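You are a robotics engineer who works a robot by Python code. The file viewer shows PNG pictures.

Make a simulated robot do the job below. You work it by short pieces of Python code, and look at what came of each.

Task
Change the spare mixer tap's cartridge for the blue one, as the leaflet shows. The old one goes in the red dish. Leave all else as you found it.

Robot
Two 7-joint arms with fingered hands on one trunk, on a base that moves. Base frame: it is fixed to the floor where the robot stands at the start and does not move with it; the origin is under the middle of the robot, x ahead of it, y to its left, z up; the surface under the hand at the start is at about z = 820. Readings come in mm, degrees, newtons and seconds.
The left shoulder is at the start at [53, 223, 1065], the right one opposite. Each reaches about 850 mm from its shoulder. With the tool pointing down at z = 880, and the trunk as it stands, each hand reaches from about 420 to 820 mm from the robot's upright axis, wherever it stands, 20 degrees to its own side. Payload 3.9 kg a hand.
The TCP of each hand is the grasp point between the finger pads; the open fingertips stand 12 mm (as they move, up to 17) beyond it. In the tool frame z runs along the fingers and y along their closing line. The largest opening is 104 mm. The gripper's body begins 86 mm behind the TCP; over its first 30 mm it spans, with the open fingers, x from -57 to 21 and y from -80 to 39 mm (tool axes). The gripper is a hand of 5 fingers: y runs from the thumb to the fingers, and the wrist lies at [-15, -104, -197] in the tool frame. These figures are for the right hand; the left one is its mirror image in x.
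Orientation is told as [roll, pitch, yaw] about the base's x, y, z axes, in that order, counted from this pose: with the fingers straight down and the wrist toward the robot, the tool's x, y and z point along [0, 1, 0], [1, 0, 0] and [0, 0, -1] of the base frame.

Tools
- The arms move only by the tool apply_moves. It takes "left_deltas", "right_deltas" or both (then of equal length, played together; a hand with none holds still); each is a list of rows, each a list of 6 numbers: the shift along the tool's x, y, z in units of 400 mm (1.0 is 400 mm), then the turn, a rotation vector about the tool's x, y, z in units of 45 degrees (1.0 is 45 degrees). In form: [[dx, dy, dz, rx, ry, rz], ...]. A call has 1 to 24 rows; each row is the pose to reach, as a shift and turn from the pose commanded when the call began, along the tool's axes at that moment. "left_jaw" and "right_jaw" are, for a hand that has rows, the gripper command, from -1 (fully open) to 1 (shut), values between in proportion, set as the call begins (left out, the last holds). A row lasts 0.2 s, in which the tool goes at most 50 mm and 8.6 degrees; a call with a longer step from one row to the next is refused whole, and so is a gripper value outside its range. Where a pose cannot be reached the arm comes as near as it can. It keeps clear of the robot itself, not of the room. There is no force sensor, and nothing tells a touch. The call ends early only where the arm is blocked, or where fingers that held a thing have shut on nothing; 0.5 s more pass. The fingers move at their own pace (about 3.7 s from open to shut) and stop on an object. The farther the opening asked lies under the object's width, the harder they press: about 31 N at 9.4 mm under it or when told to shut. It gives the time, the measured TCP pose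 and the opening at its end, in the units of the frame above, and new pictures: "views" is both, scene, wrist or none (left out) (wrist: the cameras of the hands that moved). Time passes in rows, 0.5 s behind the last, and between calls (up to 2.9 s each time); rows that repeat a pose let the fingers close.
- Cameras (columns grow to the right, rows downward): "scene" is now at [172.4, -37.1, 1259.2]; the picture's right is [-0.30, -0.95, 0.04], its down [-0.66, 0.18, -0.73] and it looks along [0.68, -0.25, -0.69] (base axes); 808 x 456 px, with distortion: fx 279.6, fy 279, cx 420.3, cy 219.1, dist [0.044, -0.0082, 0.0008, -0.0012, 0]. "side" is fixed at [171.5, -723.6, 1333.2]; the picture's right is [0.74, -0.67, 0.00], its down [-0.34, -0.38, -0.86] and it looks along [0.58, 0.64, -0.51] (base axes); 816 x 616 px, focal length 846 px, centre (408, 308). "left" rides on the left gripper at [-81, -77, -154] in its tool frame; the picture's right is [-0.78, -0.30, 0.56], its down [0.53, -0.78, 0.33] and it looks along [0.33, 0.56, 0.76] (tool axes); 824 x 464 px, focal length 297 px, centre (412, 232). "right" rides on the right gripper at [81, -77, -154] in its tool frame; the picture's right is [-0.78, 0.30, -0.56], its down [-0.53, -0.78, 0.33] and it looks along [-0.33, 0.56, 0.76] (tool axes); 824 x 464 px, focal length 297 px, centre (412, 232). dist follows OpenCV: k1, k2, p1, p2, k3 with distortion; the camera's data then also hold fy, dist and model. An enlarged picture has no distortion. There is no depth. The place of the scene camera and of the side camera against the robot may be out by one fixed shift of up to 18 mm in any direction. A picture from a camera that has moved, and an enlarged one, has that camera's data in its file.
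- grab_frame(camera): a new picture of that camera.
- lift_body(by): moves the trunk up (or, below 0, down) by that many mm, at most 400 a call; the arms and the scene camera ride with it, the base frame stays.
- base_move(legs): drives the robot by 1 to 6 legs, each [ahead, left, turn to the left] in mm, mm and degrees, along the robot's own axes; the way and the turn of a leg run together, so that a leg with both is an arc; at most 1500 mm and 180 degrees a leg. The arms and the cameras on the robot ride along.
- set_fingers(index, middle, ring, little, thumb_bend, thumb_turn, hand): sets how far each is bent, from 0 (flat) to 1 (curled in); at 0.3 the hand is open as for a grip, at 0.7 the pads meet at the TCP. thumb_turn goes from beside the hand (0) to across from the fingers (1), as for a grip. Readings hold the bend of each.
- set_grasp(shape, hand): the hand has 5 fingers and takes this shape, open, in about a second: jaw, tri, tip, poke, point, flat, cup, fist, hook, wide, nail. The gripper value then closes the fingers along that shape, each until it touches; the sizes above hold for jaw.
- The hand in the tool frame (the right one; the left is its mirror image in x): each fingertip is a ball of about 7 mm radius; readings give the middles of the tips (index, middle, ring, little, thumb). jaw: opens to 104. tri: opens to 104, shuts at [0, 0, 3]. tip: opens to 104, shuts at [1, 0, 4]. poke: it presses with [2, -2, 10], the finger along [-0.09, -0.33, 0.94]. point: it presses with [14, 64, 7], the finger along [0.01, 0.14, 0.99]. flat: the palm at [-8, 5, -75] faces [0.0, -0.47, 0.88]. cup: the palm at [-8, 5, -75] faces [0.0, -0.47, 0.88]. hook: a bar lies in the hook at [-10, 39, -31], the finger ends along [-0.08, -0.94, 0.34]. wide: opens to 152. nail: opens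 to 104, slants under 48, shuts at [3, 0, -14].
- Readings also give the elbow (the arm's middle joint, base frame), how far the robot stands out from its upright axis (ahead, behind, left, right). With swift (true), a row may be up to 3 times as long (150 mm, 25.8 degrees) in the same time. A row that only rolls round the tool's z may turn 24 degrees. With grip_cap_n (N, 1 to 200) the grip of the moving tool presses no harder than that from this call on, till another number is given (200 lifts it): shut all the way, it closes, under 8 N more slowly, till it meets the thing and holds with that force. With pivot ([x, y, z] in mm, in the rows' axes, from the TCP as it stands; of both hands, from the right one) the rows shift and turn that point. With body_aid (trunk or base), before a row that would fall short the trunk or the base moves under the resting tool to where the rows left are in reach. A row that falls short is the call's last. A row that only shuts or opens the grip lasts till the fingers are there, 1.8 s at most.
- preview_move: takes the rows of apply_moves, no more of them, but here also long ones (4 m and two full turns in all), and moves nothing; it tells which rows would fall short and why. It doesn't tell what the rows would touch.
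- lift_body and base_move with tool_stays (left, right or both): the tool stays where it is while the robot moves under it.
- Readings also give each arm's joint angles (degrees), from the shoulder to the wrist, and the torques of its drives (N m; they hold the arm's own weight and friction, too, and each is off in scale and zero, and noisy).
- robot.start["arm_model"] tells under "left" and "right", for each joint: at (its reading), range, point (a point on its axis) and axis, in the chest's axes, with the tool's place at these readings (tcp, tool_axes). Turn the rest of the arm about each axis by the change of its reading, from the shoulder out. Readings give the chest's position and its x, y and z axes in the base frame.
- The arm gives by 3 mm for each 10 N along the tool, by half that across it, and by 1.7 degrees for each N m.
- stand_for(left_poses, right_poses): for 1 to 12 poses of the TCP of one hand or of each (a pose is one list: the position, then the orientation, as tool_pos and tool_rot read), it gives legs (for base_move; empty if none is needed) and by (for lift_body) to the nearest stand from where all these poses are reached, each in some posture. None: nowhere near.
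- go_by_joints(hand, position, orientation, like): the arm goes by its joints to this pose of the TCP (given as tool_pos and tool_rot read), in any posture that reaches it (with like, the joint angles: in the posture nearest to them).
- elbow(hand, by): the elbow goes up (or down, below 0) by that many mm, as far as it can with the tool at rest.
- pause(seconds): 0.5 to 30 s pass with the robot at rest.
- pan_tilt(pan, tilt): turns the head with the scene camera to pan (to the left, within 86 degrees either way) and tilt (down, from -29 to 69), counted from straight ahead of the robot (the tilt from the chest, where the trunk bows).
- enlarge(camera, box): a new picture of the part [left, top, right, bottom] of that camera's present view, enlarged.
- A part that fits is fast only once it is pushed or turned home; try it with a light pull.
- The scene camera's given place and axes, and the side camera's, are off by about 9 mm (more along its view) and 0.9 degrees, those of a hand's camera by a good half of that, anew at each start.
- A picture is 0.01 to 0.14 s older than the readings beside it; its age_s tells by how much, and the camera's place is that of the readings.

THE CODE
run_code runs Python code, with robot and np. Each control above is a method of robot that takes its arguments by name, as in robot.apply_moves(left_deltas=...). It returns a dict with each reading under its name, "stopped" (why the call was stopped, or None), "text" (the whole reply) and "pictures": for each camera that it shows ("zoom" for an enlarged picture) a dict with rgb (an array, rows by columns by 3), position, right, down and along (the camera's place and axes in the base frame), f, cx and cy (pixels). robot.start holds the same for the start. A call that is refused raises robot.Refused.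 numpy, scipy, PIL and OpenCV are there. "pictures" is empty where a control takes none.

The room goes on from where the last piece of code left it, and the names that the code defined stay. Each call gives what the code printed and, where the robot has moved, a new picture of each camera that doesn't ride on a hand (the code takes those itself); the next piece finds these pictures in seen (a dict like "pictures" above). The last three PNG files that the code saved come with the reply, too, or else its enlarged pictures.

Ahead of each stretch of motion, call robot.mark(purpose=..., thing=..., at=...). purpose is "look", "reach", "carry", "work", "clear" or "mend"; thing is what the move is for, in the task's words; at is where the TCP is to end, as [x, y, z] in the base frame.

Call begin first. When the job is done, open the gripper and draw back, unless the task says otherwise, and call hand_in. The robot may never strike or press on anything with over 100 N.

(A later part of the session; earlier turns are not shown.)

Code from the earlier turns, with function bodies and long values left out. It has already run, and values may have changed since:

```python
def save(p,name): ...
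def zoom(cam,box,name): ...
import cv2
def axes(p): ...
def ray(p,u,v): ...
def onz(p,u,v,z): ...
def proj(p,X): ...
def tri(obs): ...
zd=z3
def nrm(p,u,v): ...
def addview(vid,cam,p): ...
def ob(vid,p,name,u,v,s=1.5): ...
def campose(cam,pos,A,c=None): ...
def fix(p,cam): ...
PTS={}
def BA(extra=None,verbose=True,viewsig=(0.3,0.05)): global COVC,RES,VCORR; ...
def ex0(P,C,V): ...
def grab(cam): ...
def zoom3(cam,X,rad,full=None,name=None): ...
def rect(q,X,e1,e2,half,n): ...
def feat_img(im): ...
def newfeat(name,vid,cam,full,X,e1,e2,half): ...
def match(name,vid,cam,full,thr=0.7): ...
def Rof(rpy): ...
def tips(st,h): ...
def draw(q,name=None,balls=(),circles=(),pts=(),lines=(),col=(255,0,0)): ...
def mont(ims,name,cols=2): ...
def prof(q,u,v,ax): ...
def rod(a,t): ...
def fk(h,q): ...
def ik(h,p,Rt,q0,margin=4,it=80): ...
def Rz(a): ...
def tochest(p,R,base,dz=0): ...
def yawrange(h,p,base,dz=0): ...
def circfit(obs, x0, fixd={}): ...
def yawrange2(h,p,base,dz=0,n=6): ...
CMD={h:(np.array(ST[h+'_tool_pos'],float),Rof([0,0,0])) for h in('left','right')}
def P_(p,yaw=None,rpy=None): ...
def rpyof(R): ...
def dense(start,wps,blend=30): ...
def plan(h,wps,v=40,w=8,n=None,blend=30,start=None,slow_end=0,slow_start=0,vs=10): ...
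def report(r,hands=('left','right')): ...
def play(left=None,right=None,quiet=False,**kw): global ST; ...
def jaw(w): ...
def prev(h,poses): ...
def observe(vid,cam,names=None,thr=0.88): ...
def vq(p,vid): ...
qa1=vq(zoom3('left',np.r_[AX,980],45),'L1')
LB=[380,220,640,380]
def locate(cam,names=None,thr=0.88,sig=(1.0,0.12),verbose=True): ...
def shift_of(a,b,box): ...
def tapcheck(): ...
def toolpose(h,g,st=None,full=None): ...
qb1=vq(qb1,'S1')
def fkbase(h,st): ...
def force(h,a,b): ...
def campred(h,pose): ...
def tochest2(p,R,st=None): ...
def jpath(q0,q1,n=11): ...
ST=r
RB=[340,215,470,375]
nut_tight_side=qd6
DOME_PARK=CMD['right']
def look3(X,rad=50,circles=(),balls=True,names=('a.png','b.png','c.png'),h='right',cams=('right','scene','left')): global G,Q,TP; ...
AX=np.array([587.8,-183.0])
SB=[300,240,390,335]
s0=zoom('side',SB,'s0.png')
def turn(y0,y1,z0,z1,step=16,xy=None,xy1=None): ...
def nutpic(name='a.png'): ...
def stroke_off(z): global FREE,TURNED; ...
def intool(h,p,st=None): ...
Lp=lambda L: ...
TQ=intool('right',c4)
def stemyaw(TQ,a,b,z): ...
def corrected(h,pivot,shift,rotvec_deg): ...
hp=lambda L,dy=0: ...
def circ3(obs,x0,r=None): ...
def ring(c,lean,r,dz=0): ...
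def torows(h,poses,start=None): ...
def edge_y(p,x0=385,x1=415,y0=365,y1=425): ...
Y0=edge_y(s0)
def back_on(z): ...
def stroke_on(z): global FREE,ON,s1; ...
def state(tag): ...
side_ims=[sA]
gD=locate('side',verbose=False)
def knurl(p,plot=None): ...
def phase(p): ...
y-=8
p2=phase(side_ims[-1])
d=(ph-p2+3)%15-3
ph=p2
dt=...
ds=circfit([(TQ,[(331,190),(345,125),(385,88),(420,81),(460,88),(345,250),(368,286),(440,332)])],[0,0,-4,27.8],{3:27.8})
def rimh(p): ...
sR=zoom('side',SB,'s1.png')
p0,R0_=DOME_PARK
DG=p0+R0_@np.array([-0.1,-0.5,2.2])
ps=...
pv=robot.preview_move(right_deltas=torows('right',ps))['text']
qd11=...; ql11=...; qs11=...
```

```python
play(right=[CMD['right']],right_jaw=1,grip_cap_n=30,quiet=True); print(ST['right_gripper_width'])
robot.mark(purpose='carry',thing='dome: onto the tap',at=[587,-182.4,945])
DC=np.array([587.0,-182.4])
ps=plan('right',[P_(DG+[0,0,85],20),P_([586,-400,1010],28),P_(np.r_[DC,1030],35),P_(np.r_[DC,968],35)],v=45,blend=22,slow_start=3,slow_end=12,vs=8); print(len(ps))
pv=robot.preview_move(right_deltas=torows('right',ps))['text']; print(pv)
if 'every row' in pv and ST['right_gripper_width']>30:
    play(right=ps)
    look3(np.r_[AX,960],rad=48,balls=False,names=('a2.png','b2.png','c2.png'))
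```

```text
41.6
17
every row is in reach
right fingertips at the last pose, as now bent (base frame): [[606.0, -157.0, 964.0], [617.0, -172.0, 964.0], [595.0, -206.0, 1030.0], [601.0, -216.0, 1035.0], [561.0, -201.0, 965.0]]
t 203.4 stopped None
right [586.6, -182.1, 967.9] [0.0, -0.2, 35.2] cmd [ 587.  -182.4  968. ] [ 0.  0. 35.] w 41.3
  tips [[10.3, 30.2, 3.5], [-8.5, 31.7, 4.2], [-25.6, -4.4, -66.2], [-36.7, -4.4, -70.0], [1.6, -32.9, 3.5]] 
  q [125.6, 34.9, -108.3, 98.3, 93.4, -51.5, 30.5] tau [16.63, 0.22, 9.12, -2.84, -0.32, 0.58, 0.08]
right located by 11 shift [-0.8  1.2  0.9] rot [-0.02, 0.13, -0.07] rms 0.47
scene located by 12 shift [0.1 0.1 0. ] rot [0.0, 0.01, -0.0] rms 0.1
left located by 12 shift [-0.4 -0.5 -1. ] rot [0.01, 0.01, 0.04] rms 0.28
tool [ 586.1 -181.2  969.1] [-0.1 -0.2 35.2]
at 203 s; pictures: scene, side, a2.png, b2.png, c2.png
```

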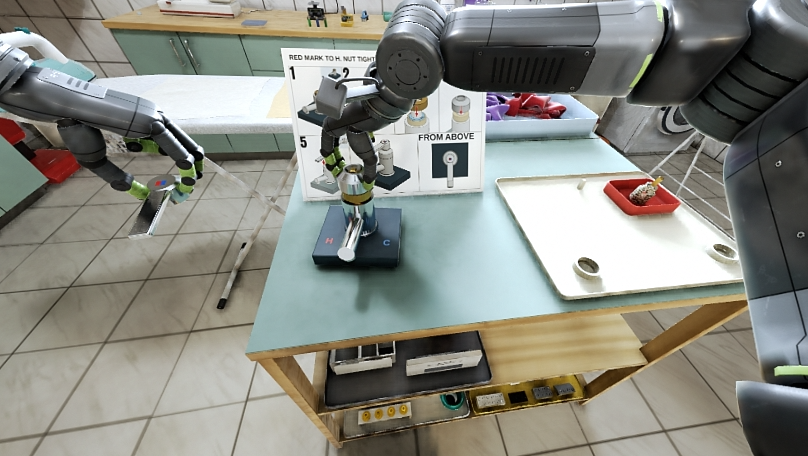

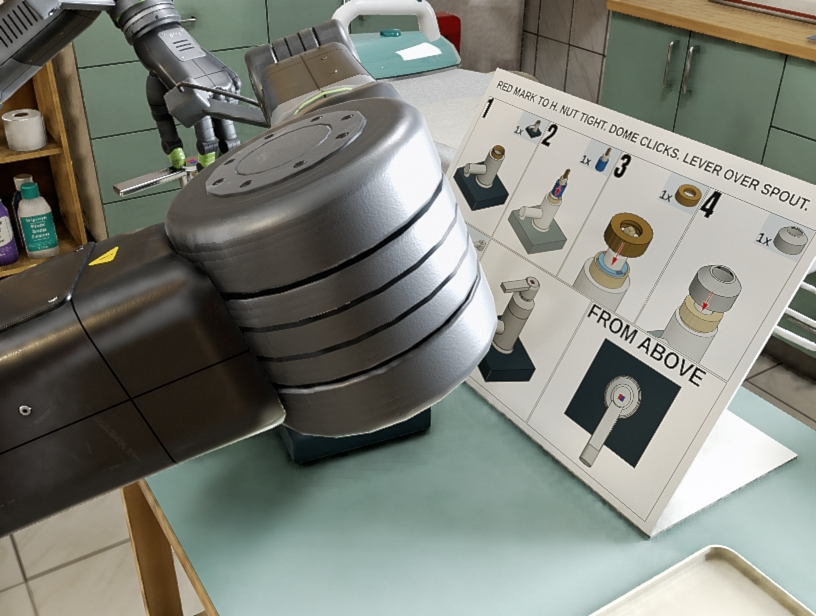

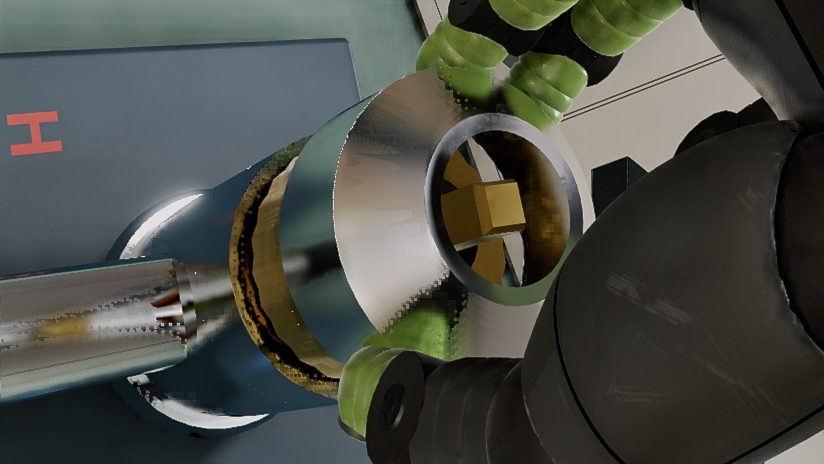

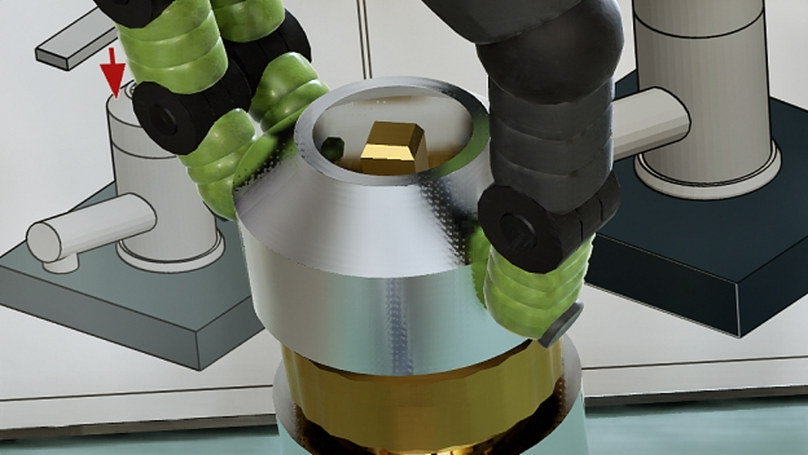

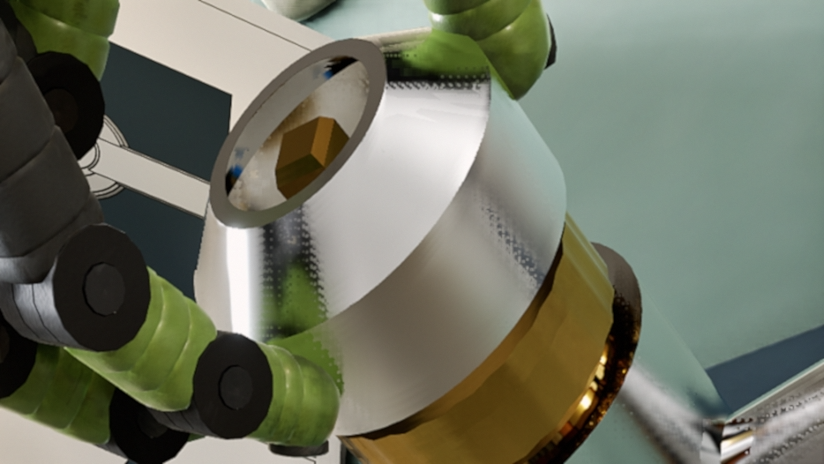

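```python
O1=[(Q['right'],[(425,190),(438,143),(490,113),(540,131),(575,180),(582,225),(560,285),(520,305),(470,290),(435,245)]),(Q['scene'],[(293,137),(310,168),(350,183),(400,185),(450,171),(484,145),(470,92),(400,76),(330,93)]),(Q['left'],[(210,195),(222,222),(250,227),(300,205),(355,148),(384,90),(380,50),(350,39),(290,67),(235,127)])]
O2=[(Q['right'],[(333,205),(345,140),(380,92),(420,70),(345,275),(378,330)]),(Q['scene'],[(233,190),(248,230),(300,264),(380,277),(450,269)]),(Q['left'],[(490,95),(470,175),(420,243),(350,307),(280,338),(195,285)])]
O3=[(Q['scene'],[(258,315),(290,350),(340,370),(400,375),(470,366),(530,339)]),(Q['left'],[(566,200),(550,270),(500,345),(440,400),(380,431),(345,436)]),(Q['right'],[(279,225),(288,175),(310,138),(290,290),(320,343)])]
for O,x0 in((O1,[587,-182,984,16.4]),(O2,[587,-182,974,27.8]),(O3,[587,-182,953,27.8])): print(circ3(O,x0,r=x0[3]))
print('body',circfit([(Q['right'],[(230,250),(243,195),(280,150),(243,320),(290,378),(330,398)]),(Q['scene'],[(274,385),(290,432),(583,385),(565,425),(570,340)]),(Q['left'],[(610,247),(640,290),(630,360),(590,430)])],[588,-182,929.4,27.7],{3:27.8}))
```

```text
(array([ 587. , -182.4,  984.5]), 'lean deg', array([-0.3, -0.5]), 'r', np.float64(16.4), 0.49)
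(array([ 587. , -182.4,  974.8]), 'lean deg', array([-1. ,  0.7]), 'r', np.float64(27.8), 0.48)
(array([ 587.2, -182.4,  952.9]), 'lean deg', array([ 0.7, -0.4]), 'r', np.float64(27.8), 0.25)
body (array([ 587.5, -183.1,  929.6,   27.8]), 0.87)
at 203 s; pictures: none, as the robot has not moved
```

```python
FREE=ST; DC=np.array([587.55,-183.0])
robot.mark(purpose='work',thing='dome: press it on till it clicks',at=[587.6,-183,939])
play(right=[P_(np.r_[DC,z],35) for z in (966,963,959,955,951,948,945.5,943.5,941.5,939.5,938)]); print(force('right',FREE,ST))
cs=[(np.r_[AX,960.8],16.4),(np.r_[AX,950.8],27.8)]
look3(np.r_[AX,945],rad=48,balls=False,names=('a3.png','b3.png','c3.png'),circles=cs)
```

```text
t 205.7 stopped None
right [587.2, -183.1, 943.9] [-0.1, -0.3, 35.2] cmd [ 587.5 -183.   938. ] [ 0.  0. 35.] w 41.3
  tips [[8.6, 30.2, 3.6], [-8.5, 31.7, 4.2], [-25.6, -4.4, -66.2], [-36.7, -4.4, -70.0], [1.6, -32.9, 3.5]] 
  q [123.1, 35.1, -109.3, 99.2, 89.9, -49.4, 32.4] tau [11.29, -0.86, 5.2, -2.67, -0.43, 0.01, -0.1]
('hand pushes (N, Nm z)', [3.74, 1.24, -11.12, 0.08], '+-', [0.49, 0.4, 0.8, 0.06])
right located by 11 shift [-0.2  0.9  1.1] rot [0.06, 0.04, 0.03] rms 0.43
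scene located by 11 shift [0.1 0.  0. ] rot [0.0, -0.0, -0.0] rms 0.13
left located by 15 shift [0.3 0.5 0. ] rot [0.0, -0.01, 0.08] rms 0.24
tool [ 587.2 -182.1  945.1] [-0.1 -0.4 35.2]
at 206 s; pictures: scene, side, a3.png, b3.png, c3.png
```

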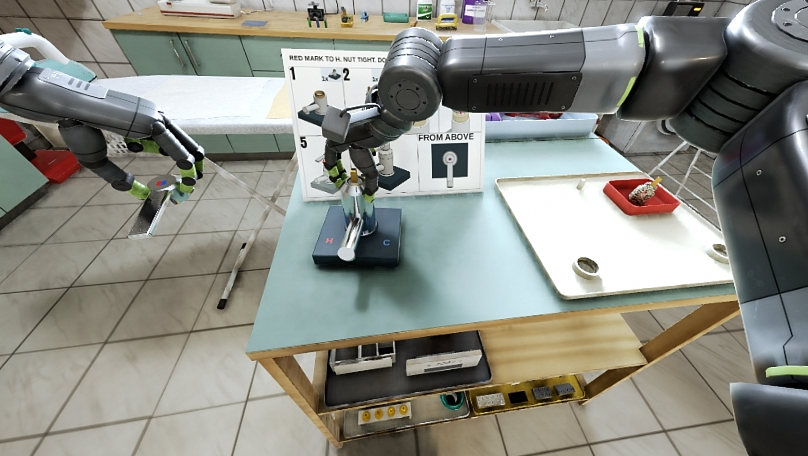

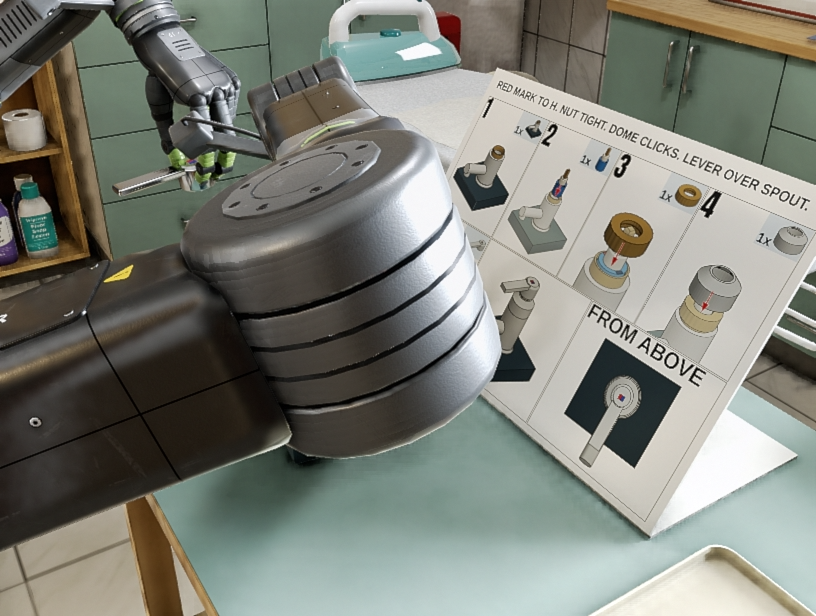

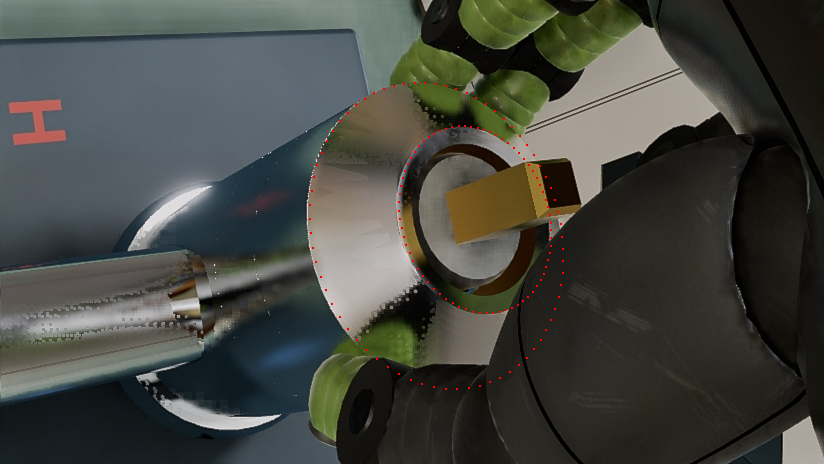

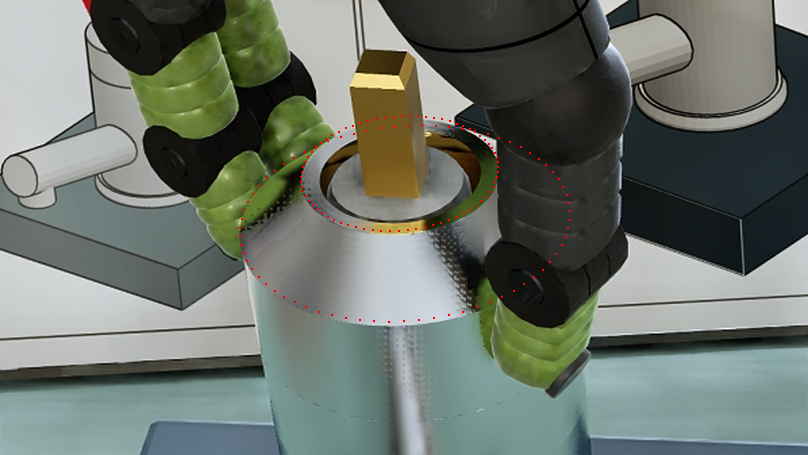

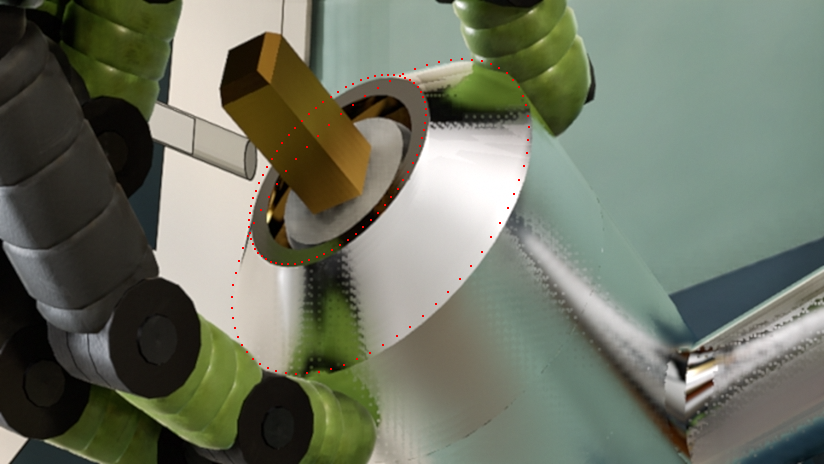

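```python
robot.mark(purpose='work',thing='dome: check it with a light pull',at=[587.6,-183,947])
play(right=[P_(np.r_[DC,z],35) for z in (941,944,945.6,946.8)]); print(force('right',FREE,ST))
look3(np.r_[AX,945],rad=48,balls=False,names=('a4.png','b4.png','c4.png'),circles=cs)
```

```text
t 206.7 stopped None
right [587.0, -182.7, 945.2] [0.0, 0.2, 35.2] cmd [ 587.5 -183.   946.8] [ 0.  0. 35.] w 41.2
  tips [[8.6, 30.2, 3.6], [-8.5, 31.7, 4.2], [-25.6, -4.4, -66.2], [-36.7, -4.4, -70.0], [1.6, -32.9, 3.5]] 
  q [123.3, 35.1, -109.0, 99.4, 90.2, -50.0, 32.3] tau [19.42, 1.07, 11.31, -3.27, -0.53, 0.55, 0.08]
('hand pushes (N, Nm z)', [-1.65, -2.51, 6.09, 0.01], '+-', [0.48, 0.4, 0.8, 0.06])
right located by 11 shift [-0.1  0.4 -1.4] rot [-0.13, 0.07, -0.11] rms 0.55
scene located by 12 shift [0.  0.1 0. ] rot [-0.0, 0.01, -0.01] rms 0.15
left located by 13 shift [0.  0.2 0. ] rot [-0.06, 0.03, 0.05] rms 0.21
tool [ 587.  -182.8  943.9] [-0.2  0.3 35.2]
at 207 s; pictures: scene, side, a4.png, b4.png, c4.png
```

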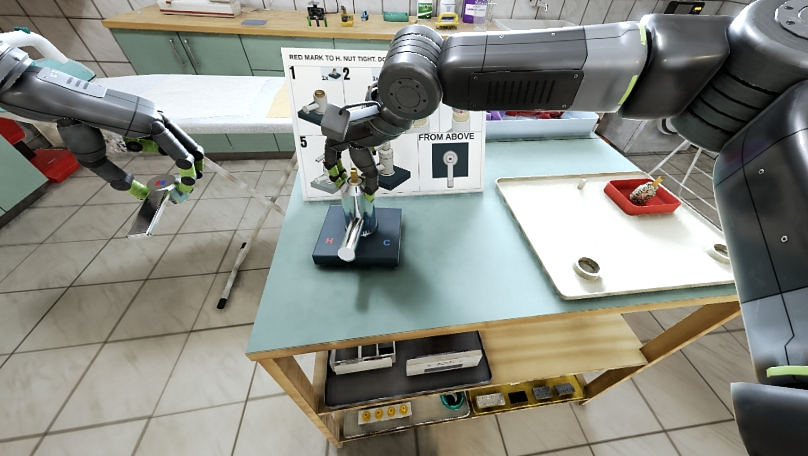

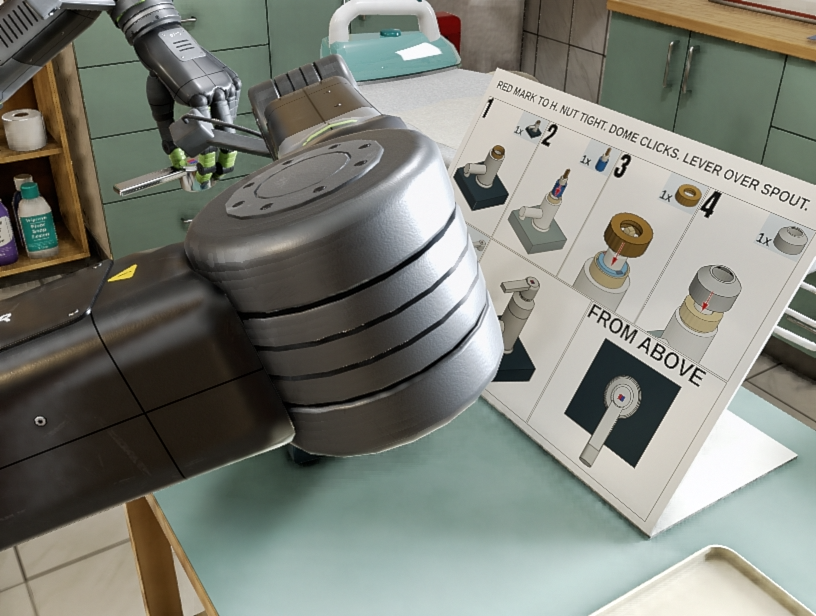

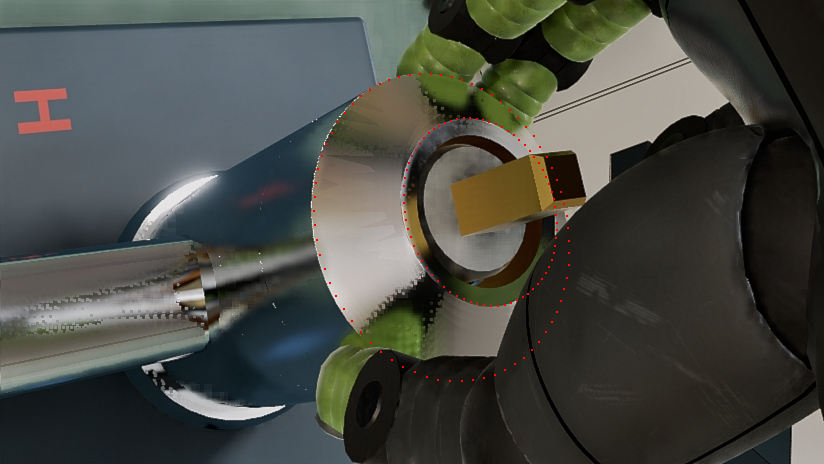

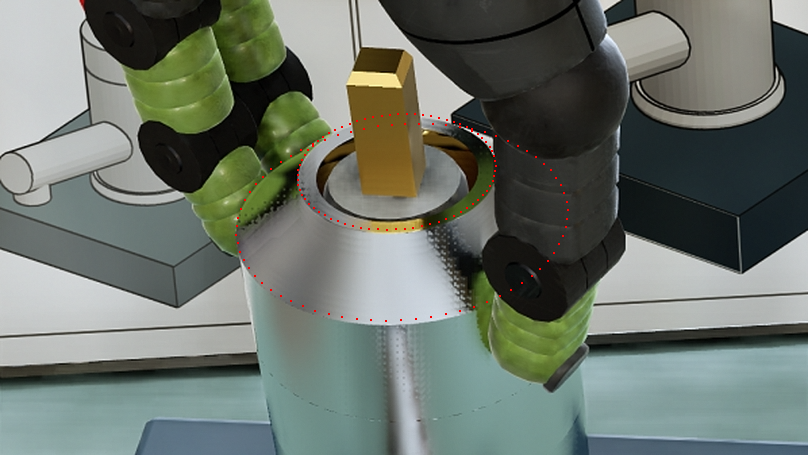

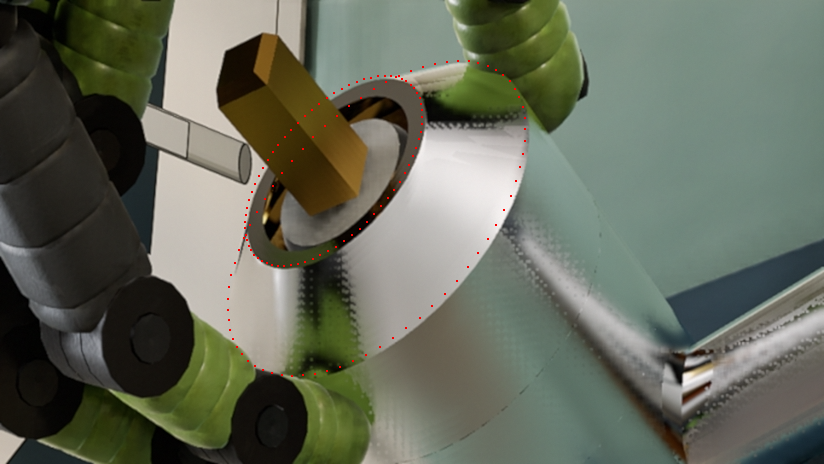

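```python
for c in [([590,-440,930],75),([590,-440,930],90),([570,-440,940],85)]:
    q=campred('right',P_(*c)); print(c,q['position'],proj(q,[np.r_[AX,z] for z in(930,980,1020)]+[PTS['Cm'],[505,-157,1005]]).round().tolist())
RP=P_([575,-445,935],85)
robot.mark(purpose='clear',thing='dome',at=[575,-445,935])
play(right=[P_(np.r_[DC,944.3],35)]*7,right_jaw=jaw(70),quiet=True); print(ST['right_gripper_width'])
pr=plan('right',[P_(np.r_[DC,1025],35),P_([580,-330,1005],60),RP],v=40,blend=25,slow_start=5)
pl=[CMD['left']]*4+plan('left',[P_([588,-70,1030],-86),P_([589.4,-183,1030],-90),P_([589.4,-183,1005],-90)],v=38,blend=20,slow_end=4,vs=8)
print(len(pr),len(pl),min(np.linalg.norm(a[0]-b[0]) for a,b in zip(pr+[pr[-1]]*10,pl)))
n=max(len(pr),len(pl)); pr+=[pr[-1]]*(n-len(pr)); pl+=[pl[-1]]*(n-len(pl))
pv=robot.preview_move(right_deltas=torows('right',pr),left_deltas=torows('left',pl))['text']; print(pv)
if 'every row' in pv and ST['right_gripper_width']>62:
    robot.mark(purpose='carry',thing='lever: onto the stem, over the spout',at=[589.4,-183,983])
    play(right=pr,left=pl)
    look3(np.r_[AX+[-25,8],995],rad=68,balls=False,h='left',cams=('left','scene','right','side'),names=('t0.png','t1.png','t2.png','t3.png'))
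    lev5=zoom('left',LB,'a5.png'); draw(Q['scene'],'b5.png'); draw(Q['right'],'c5.png')
```

```text
([590, -440, 930], 75) [ 489.2 -494.8 1091.5] [[431.0, 42.0], [464.0, -4.0], [499.0, -51.0], [347.0, 91.0], [404.0, -129.0]]
([590, -440, 930], 90) [ 506.8 -519.  1091.5] [[479.0, 82.0], [515.0, 46.0], [551.0, 9.0], [394.0, 112.0], [478.0, -59.0]]
([570, -440, 940], 85) [ 480.3 -511.4 1101.5] [[471.0, 86.0], [505.0, 51.0], [540.0, 17.0], [390.0, 120.0], [466.0, -50.0]]
72.2
11 14 238.55902636732836
every row is in reach
left fingertips at the last pose, as now bent (base frame): [[579.0, -202.0, 1002.0], [597.0, -203.0, 1002.0], [613.0, -177.0, 1072.0], [625.0, -176.0, 1077.0], [588.0, -158.0, 1003.0]]
right fingertips at the last pose, as now bent (base frame): [[570.0, -402.0, 931.0], [588.0, -403.0, 931.0], [599.0, -454.0, 990.0], [611.0, -456.0, 997.0], [571.0, -488.0, 932.0]]
t 212.2 stopped None
left [589.7, -181.7, 1006.6] [-0.3, 0.3, -90.1] cmd [ 589.4 -183.  1005. ] [  0.   0. -90.] w 27.5
  tips [[-8.7, 20.0, 3.4], [8.8, 21.0, 3.4], [25.0, -4.8, -66.4], [37.0, -5.5, -70.9], [0.3, -23.4, 2.8]] 
  q [95.4, 1.9, -50.7, 58.4, 87.5, -91.4, -35.0] tau [18.26, -0.23, 5.66, 2.97, 0.46, 0.64, -0.1]
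right [574.9, -444.9, 934.9] [0.3, -0.1, 85.0] cmd [ 575. -445.  935.] [ 0.  0. 85.] w 72.4
  tips [[8.3, 41.9, 3.5], [-9.1, 43.3, 4.0], [-25.8, -7.5, -54.7], [-37.5, -8.3, -61.3], [-0.4, -43.1, 3.5]] 
  q [108.4, 55.7, -93.3, 67.9, 128.5, -85.2, -72.1] tau [15.35, -1.07, 8.87, -0.87, 0.81, 0.19, 0.16]
left located by 8 shift [-0.4  1.1  0.1] rot [-0.06, 0.06, 0.06] rms 0.37
scene located by 18 shift [-0.  0. -0.] rot [0.0, 0.0, 0.0] rms 0.15
right located by 14 shift [-0.5  1.  -0.2] rot [-0.0, -0.01, -0.08] rms 0.39
side located by 18 shift [0.  0.1 0. ] rot [-0.01, 0.01, -0.0] rms 0.1
tool [ 589.3 -180.4 1006.6] [ -0.3   0.4 -90.1]
at 212 s; pictures: scene, side, a5.png, b5.png, c5.png
```

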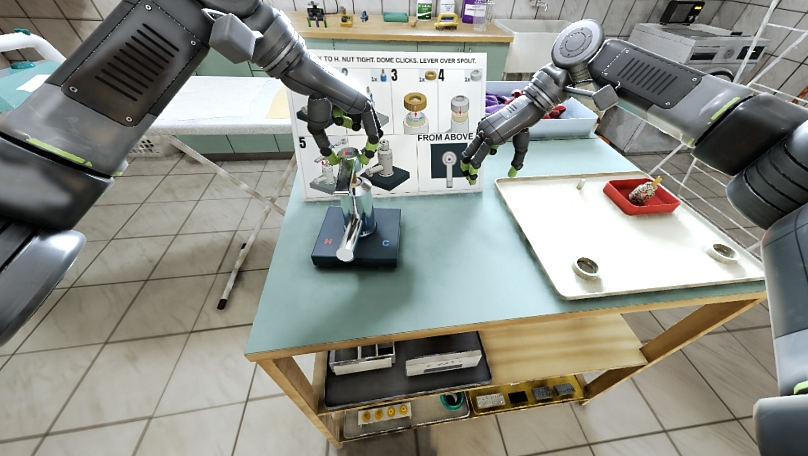

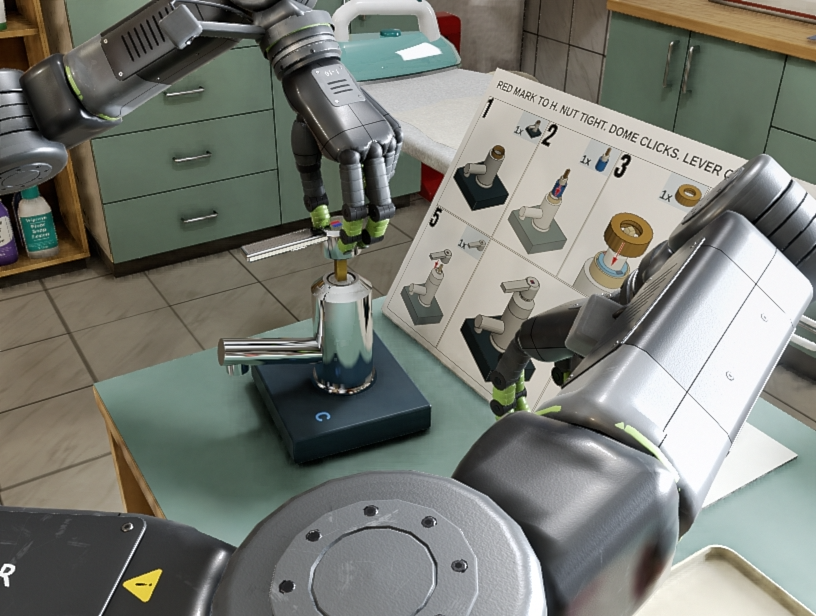

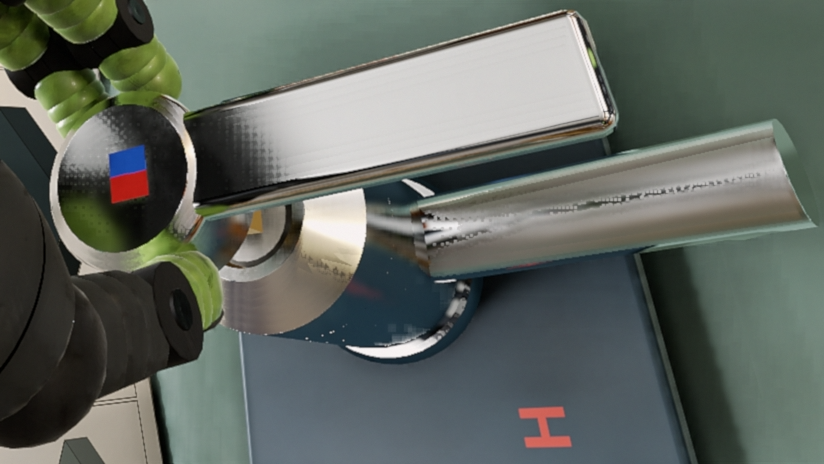

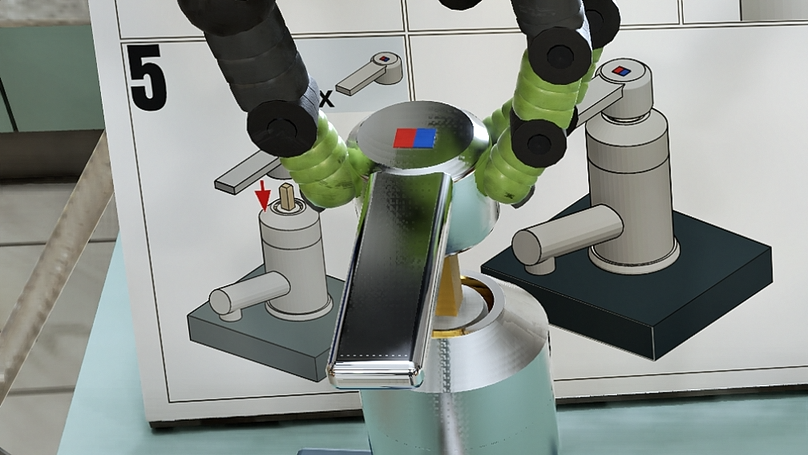

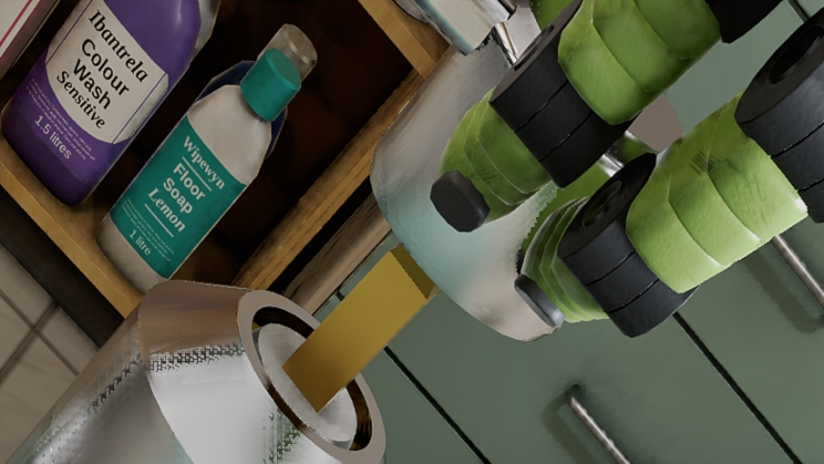

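```python
QL=G['left'](lev5)
draw(Q['side'],'a6.png')
qh=G['side'](zoom3('side',np.r_[AX,990],32)); draw(qh,'b6.png')
print('mark',tri([(Q['scene'],414,138),(QL,129,174)]))
tl=tri([(Q['scene'],331,366),(QL,609,123)]);tr=tri([(Q['scene'],417,366),(QL,570,13)]); print('tips',tl,tr)
print('top',circfit([(Q['scene'],[(359,137),(380,110),(420,101),(460,111),(473,131),(455,156),(415,167),(375,158)]),(QL,[(58,190),(80,125),(125,105),(170,126),(185,170),(160,230),(115,251),(75,232)])],[588,-182,1015,15]))
print('hub bottom',circfit([(Q['right'],[(370,178),(385,220),(420,268),(470,313),(525,341),(555,330)]),(Q['scene'],[(447,254),(475,244),(492,228),(499,210)])],[588,-182,990,18.5]))
A=tri([(qs11,365,211),(ql11,376,671-464)]);B=tri([(qs11,421,214),(ql11,386,625-464),(qd11,392,275)]); print('stem base',A,B); d=A[0]-B[0]; print(np.degrees(np.arctan2(d[1],d[0])))
A=tri([(qs11,347,95),(ql11,280,554-464)]);B=tri([(qs11,406,98),(ql11,291,505-464),(qd11,387,122)]); print('stem top',A,B); d=A[0]-B[0]; print(np.degrees(np.arctan2(d[1],d[0])))
print('stem',tri([(qs11,382,69),(ql11,251,526-464),(qd11,409,87)]))
```

```text
mark (array([ 586.2, -180.6, 1014.3]), [0.1, 0.1])
tips (array([ 508.6, -149.3, 1004.8]), [0.3, 0.3]) (array([ 503.4, -167.9, 1005. ]), [0.2, 0.2])
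top (array([ 588.6, -181.6, 1014.2,   15.2]), 1.32)
hub bottom (array([ 589.7, -179.8,  987.4,   20.1]), 2.01)
stem base (array([ 585. , -176.6,  959.5]), [0.1, 0.1]) (array([ 582.3, -184.8,  959.1]), [0.1, 0.1, 0.1])
71.94363388508734
stem top (array([ 584.9, -176.5,  981.2]), [0.0, 0.0]) (array([ 582.2, -184.9,  981. ]), [0.1, 0.1, 0.1])
71.98851038184135
stem (array([ 587.5, -182.5,  983.3]), [0.1, 0.1, 0.1])
at 212 s; pictures: a6.png, b6.png
```

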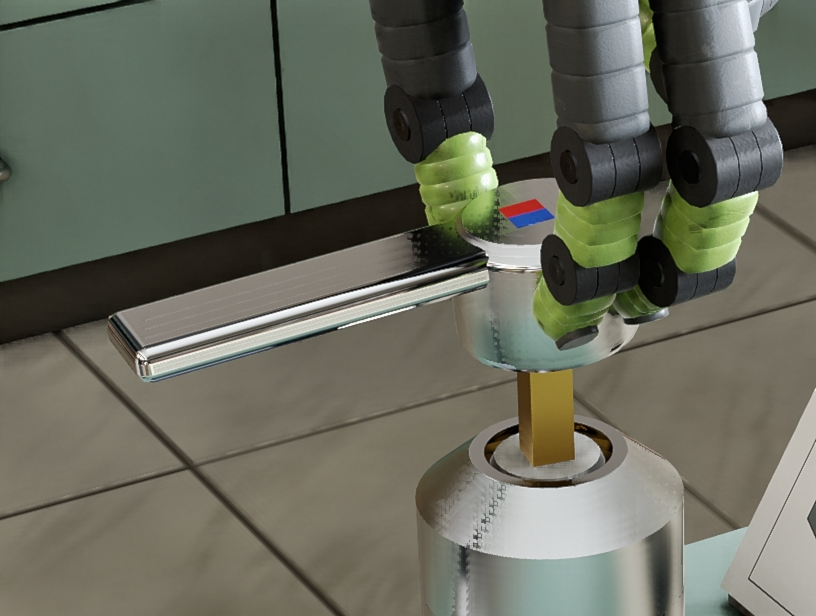

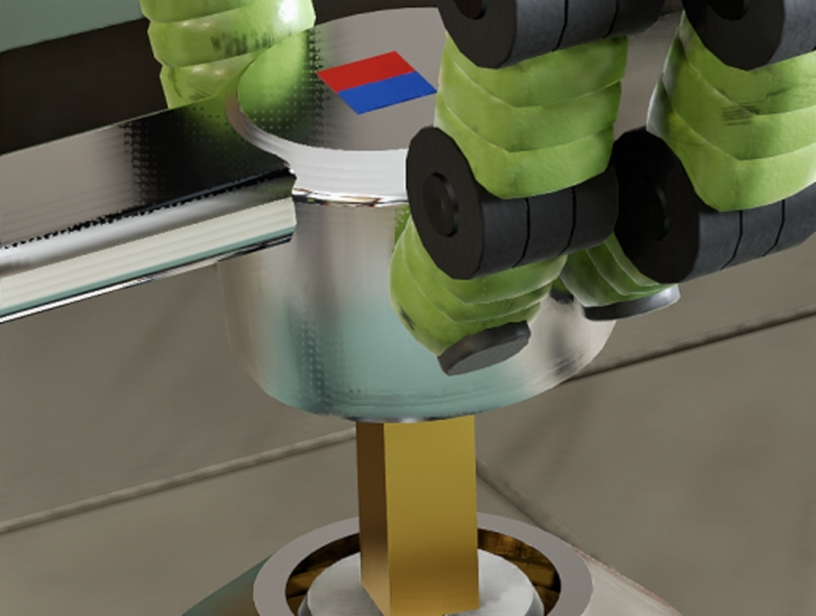

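```python
o_s=vq(qb1,'S1'); o_d=vq(zd,'D0'); o_l=vq(qa1,'L1')
m0=tri([(o_s,388,105),(o_l,387,162)]); m1=tri([(Q['scene'],414,138),(QL,129,174),(qh,376,82)]); print(m0,m1,PTS['mark'],PTS['markm'])
t0=[tri([(o_s,250,417),(o_d,192,92)]),tri([(o_s,362,421),(o_d,205,114)])]; t1=[tri([(Q['scene'],331,366),(Q['side'],112,318)]),tri([(Q['scene'],417,366),(Q['side'],141,352)])]
print(t0,t1)
for m,t in((m0,t0),(m1,t1),(m1,[tl,tr])):
    d=(t[0][0]+t[1][0])/2-m[0]; print(d,'yaw',round(np.degrees(np.arctan2(d[1],d[0])),1),'pitch',round(np.degrees(np.arcsin(d[2]/np.linalg.norm(d))),1))
print('orig top',circfit([(o_l,[(251,160),(280,85),(340,52),(400,46),(470,64),(515,105),(525,155),(495,215),(430,248),(370,255),(310,241),(265,203)]),(o_s,[(310,97),(340,65),(400,55),(450,68),(470,92),(445,125),(385,141),(330,128)])],[588,-182,993,15]))
print('now top',circfit([(QL,[(58,190),(80,125),(125,105),(170,126),(185,170),(160,230),(115,251),(75,232)]),(qh,[(238,85),(260,122),(310,143),(380,150),(340,17),(410,7)])],[588,-182,1014,15]))
print('now bottom',circfit([(qh,[(232,350),(260,385),(320,411),(400,421),(480,413),(550,388),(600,350)]),(Q['scene'],[(447,254),(475,244),(492,228)]),(Q['right'],[(372,185),(420,268),(470,313),(525,341)])],[588,-182,989,18]))
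```

```text
(array([ 584.6, -181.8,  992.4]), [0.1, 0.1]) (array([ 586. , -180.6, 1014.2]), [0.1, 0.2, 0.3]) [ 584.6 -181.8  992.3] [ 585.2 -181.5  992.3]
[(array([ 508.6, -146.4,  984.2]), [0.2, 0.2]), (array([ 502.3, -164.1,  984.7]), [0.0, 0.0])] [(array([ 507.7, -149.7, 1004.9]), [0.6, 0.6]), (array([ 502.1, -168. , 1006. ]), [0.1, 0.1])]
[-79.1  26.6  -7.9] yaw 161.4 pitch -5.4
[-81.1  21.7  -8.7] yaw 165.0 pitch -5.9
[-80.   22.   -9.3] yaw 164.6 pitch -6.4
orig top (array([ 586.6, -182.4,  992.9,   15.2]), 0.82)
now top (array([ 588.4, -181.8, 1013.9,   15.5]), 1.02)
now bottom (array([ 588.8, -181.4,  987. ,   17.8]), 1.34)
at 212 s; pictures: none, as the robot has not moved
```

```python
FREE=ST
ax_=np.array([np.cos(np.radians(71.7)),np.sin(np.radians(71.7)),0])
p1,R1_=corrected('left',[588.8,-181.4,989],[-1.3,-1.1,0],ax_*0.6+[0,0,-3.0])
robot.mark(purpose='carry',thing='lever: onto the stem, over the spout',at=(p1-[0,0,22]).tolist())
play(left=[(p1-[0,0,dz],R1_) for dz in (1,2.5,4.5,7,10,13,16,19,21.5)],grip_cap_n=26); print(force('left',FREE,ST))
def levcheck(tag):
    global qh
    gl=locate('left',verbose=False); p=zoom('left',LB,tag+'a.png'); qh=G['side'](zoom3('side',np.r_[AX+[-25,8],975],60)); draw(qh,tag+'b.png',pts=[m0[0],t0[0][0],t0[1][0]])
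    def cen(q):
        a=np.asarray(q['rgb']).astype(float); r=(a[...,0]>2.2*a[...,1])&(a[...,0]>2.2*a[...,2])&(a[...,0]>110); b=(a[...,2]>1.5*a[...,1])&(a[...,2]>2.2*a[...,0])&(a[...,2]>90)
        u,v=proj(q,m0[0])[0]; Y,X=np.mgrid[:a.shape[0],:a.shape[1]]; near=(X-u)**2+(Y-v)**2<70**2
        return np.mean([[X[m&near].mean()+.5,Y[m&near].mean()+.5] for m in(r,b)],0)
    print('mark',tri([(gl(p),*cen(gl(p))),(qh,*cen(qh))]),'side px',np.round(cen(qh),1))
levcheck('l1')
```

```text
t 214.4 stopped None
left [586.4, -183.4, 986.0] [-0.6, 0.4, -93.1] cmd [ 588.2 -184.2  983.5] [ -0.6   0.2 -93. ] w 27.4
  tips [[-8.7, 20.0, 3.4], [8.8, 21.0, 3.4], [25.0, -4.8, -66.4], [37.0, -5.5, -70.9], [0.3, -23.4, 2.8]] 
  q [94.0, 2.1, -52.4, 58.1, 89.2, -90.6, -38.5] tau [15.95, -1.1, 5.15, 4.25, 0.54, 0.83, -0.15]
('hand pushes (N, Nm z)', [-0.24, -2.61, -2.61, -0.1], '+-', [0.29, 0.43, 0.71, 0.06])
mark (array([ 585.1, -181.1,  993.5]), [0.1, 0.1]) side px [538.2 199.4]
at 214 s; pictures: scene, side, l1a.png, l1b.png
```

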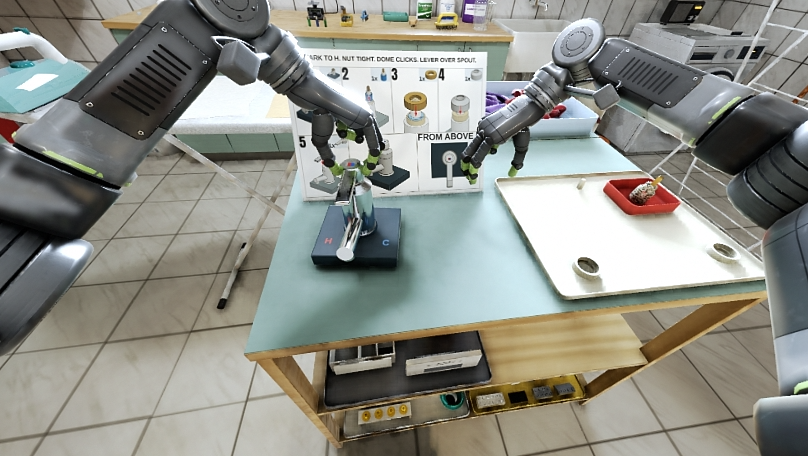

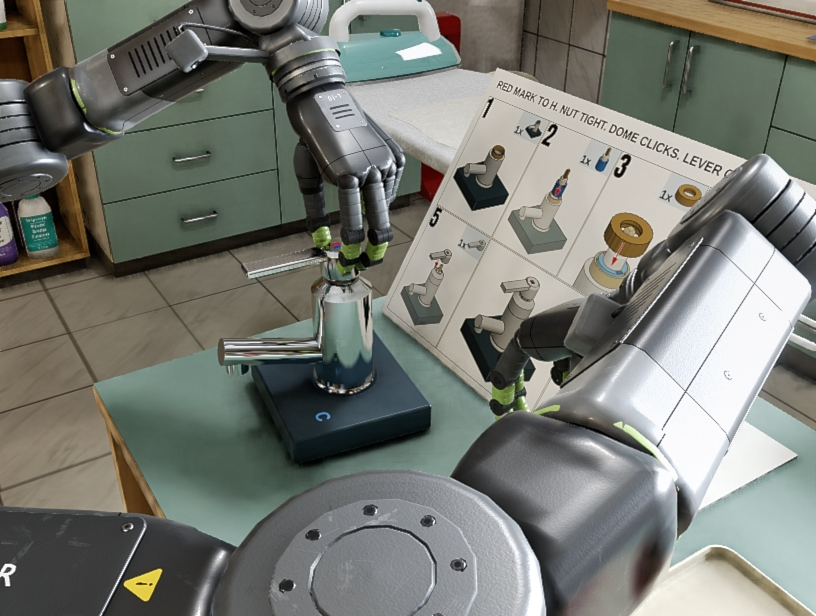

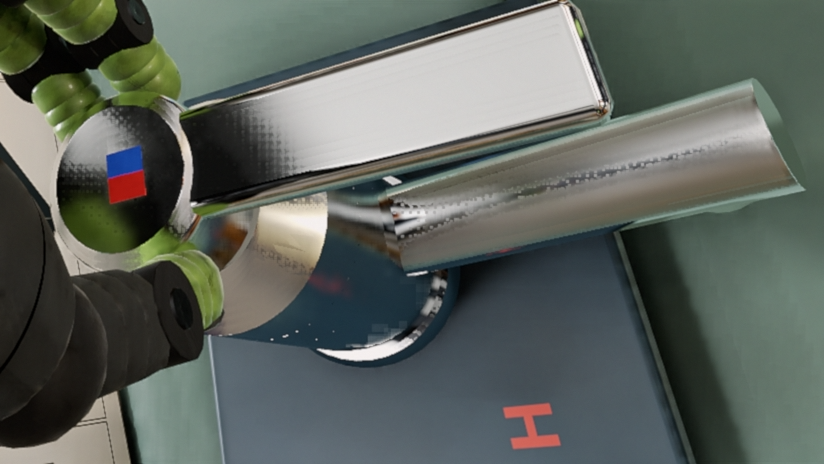

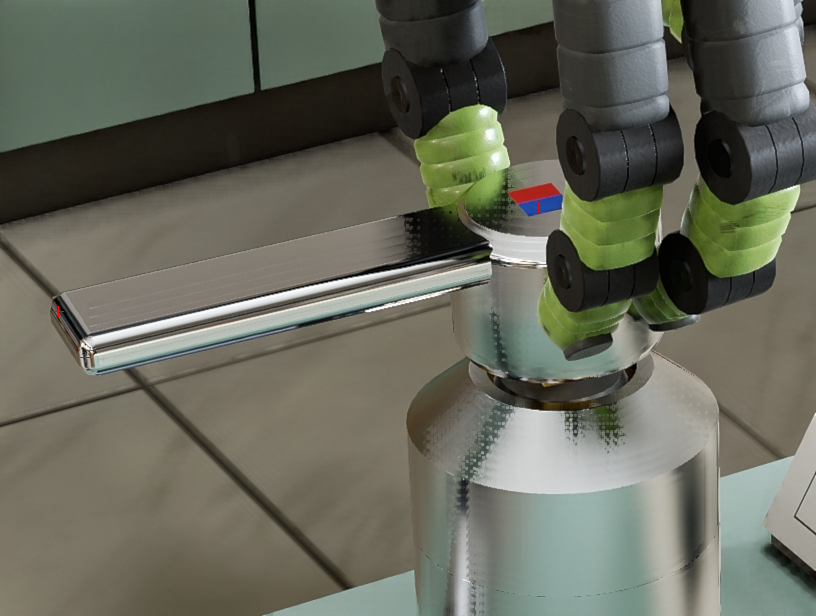

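```python
p2=p1+[0.2,0.8,0]
robot.mark(purpose='work',thing='lever: press it home',at=(p2-[0,0,29]).tolist())
play(left=[(p2-[0,0,dz],R1_) for dz in (23.5,25.5,27.5,29)]); print(force('left',FREE,ST))
levcheck('l2')
```

```text
t 215.5 stopped None
left [586.0, -184.0, 982.8] [-0.4, 0.1, -93.1] cmd [ 588.4 -183.4  976. ] [ -0.6   0.2 -93. ] w 27.7
  tips [[-8.7, 20.0, 3.4], [8.8, 21.0, 3.4], [25.0, -4.8, -66.4], [37.0, -5.5, -70.9], [-0.2, -23.0, 2.8]] 
  q [93.6, 2.2, -52.3, 58.2, 89.1, -90.3, -38.8] tau [11.94, -1.41, 1.81, 1.9, -0.22, 0.04, -0.24]
('hand pushes (N, Nm z)', [-0.14, -2.32, -12.77, -0.07], '+-', [0.29, 0.43, 0.7, 0.06])
mark (array([ 585.1, -181.3,  992.2]), [0.2, 0.2]) side px [538.5 207.4]
at 216 s; pictures: scene, side, l2a.png, l2b.png
```

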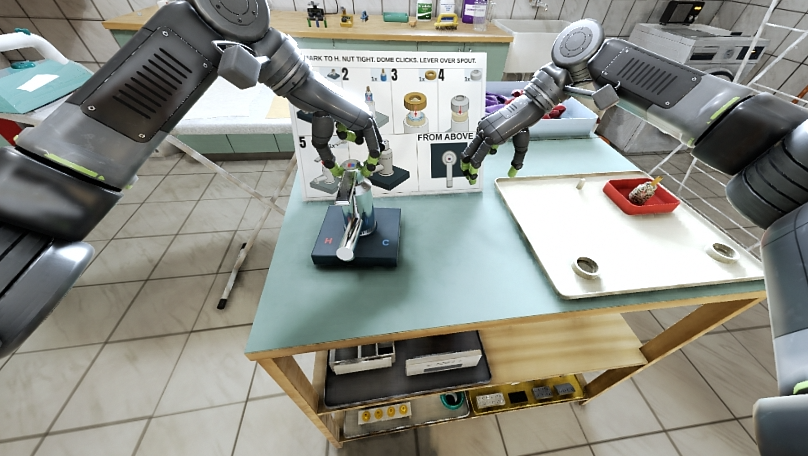

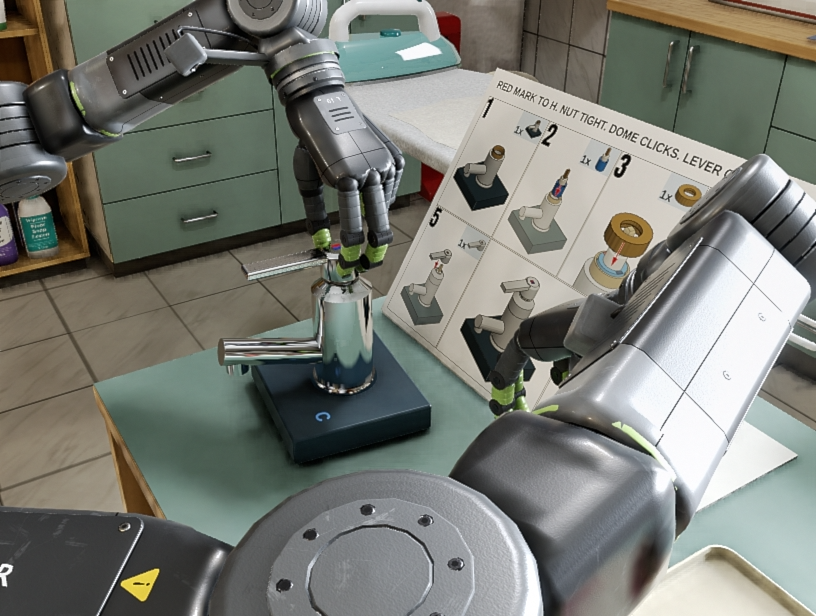

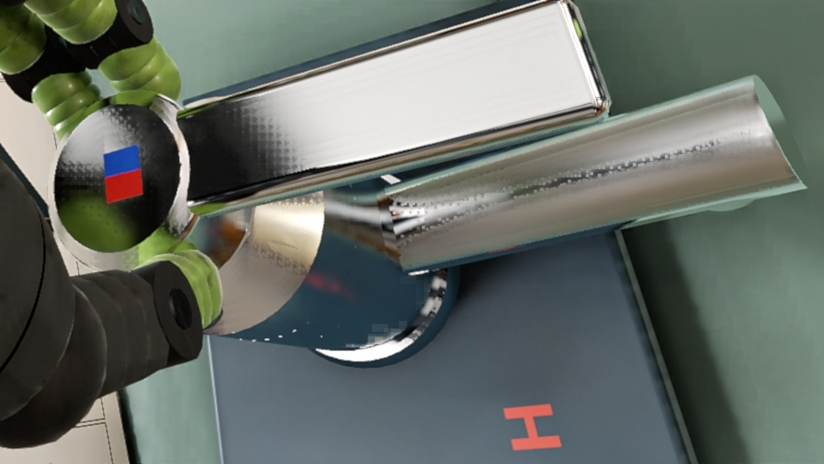

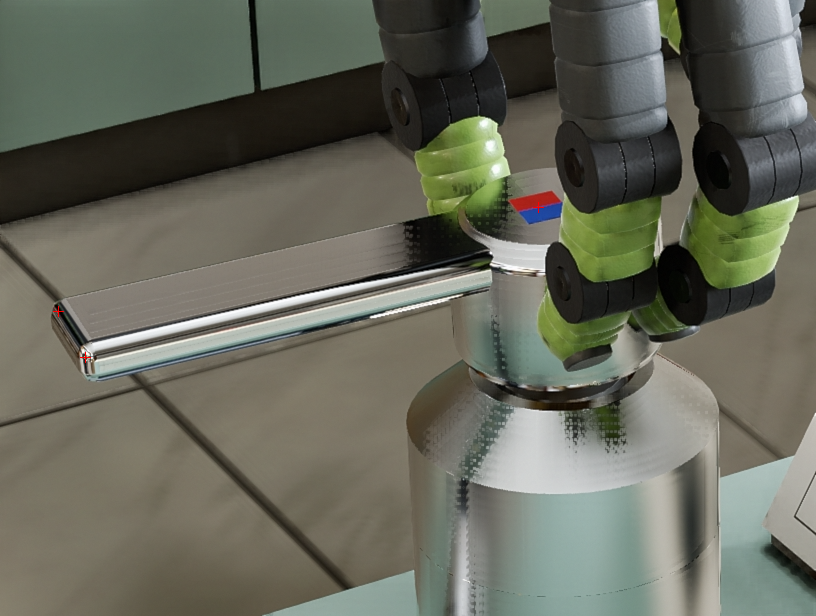

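```python
robot.mark(purpose='work',thing='lever: check it with a light pull',at=(p2-[0,0,20.5]).tolist())
play(left=[(p2-[0,0,dz],R1_) for dz in (26,23.5,21.8,20.5)]); print(force('left',FREE,ST))
levcheck('l3')
```

```text
t 216.7 stopped None
left [586.6, -183.3, 985.0] [-0.6, 0.2, -93.2] cmd [ 588.4 -183.4  984.5] [ -0.6   0.2 -93. ] w 27.3
  tips [[-8.7, 20.0, 3.4], [8.8, 21.0, 3.4], [25.0, -4.8, -66.4], [37.0, -5.5, -70.9], [0.6, -23.4, 1.1]] 
  q [93.8, 2.3, -52.2, 58.5, 89.1, -90.7, -38.4] tau [18.31, 0.47, 5.92, 4.11, 0.5, 0.68, -0.05]
('hand pushes (N, Nm z)', [-0.26, 0.32, 1.45, 0.02], '+-', [0.29, 0.43, 0.71, 0.06])
mark (array([ 585. , -181.3,  992.6]), [0.2, 0.2]) side px [537.8 205.5]
at 217 s; pictures: scene, side, l3a.png, l3b.png
```

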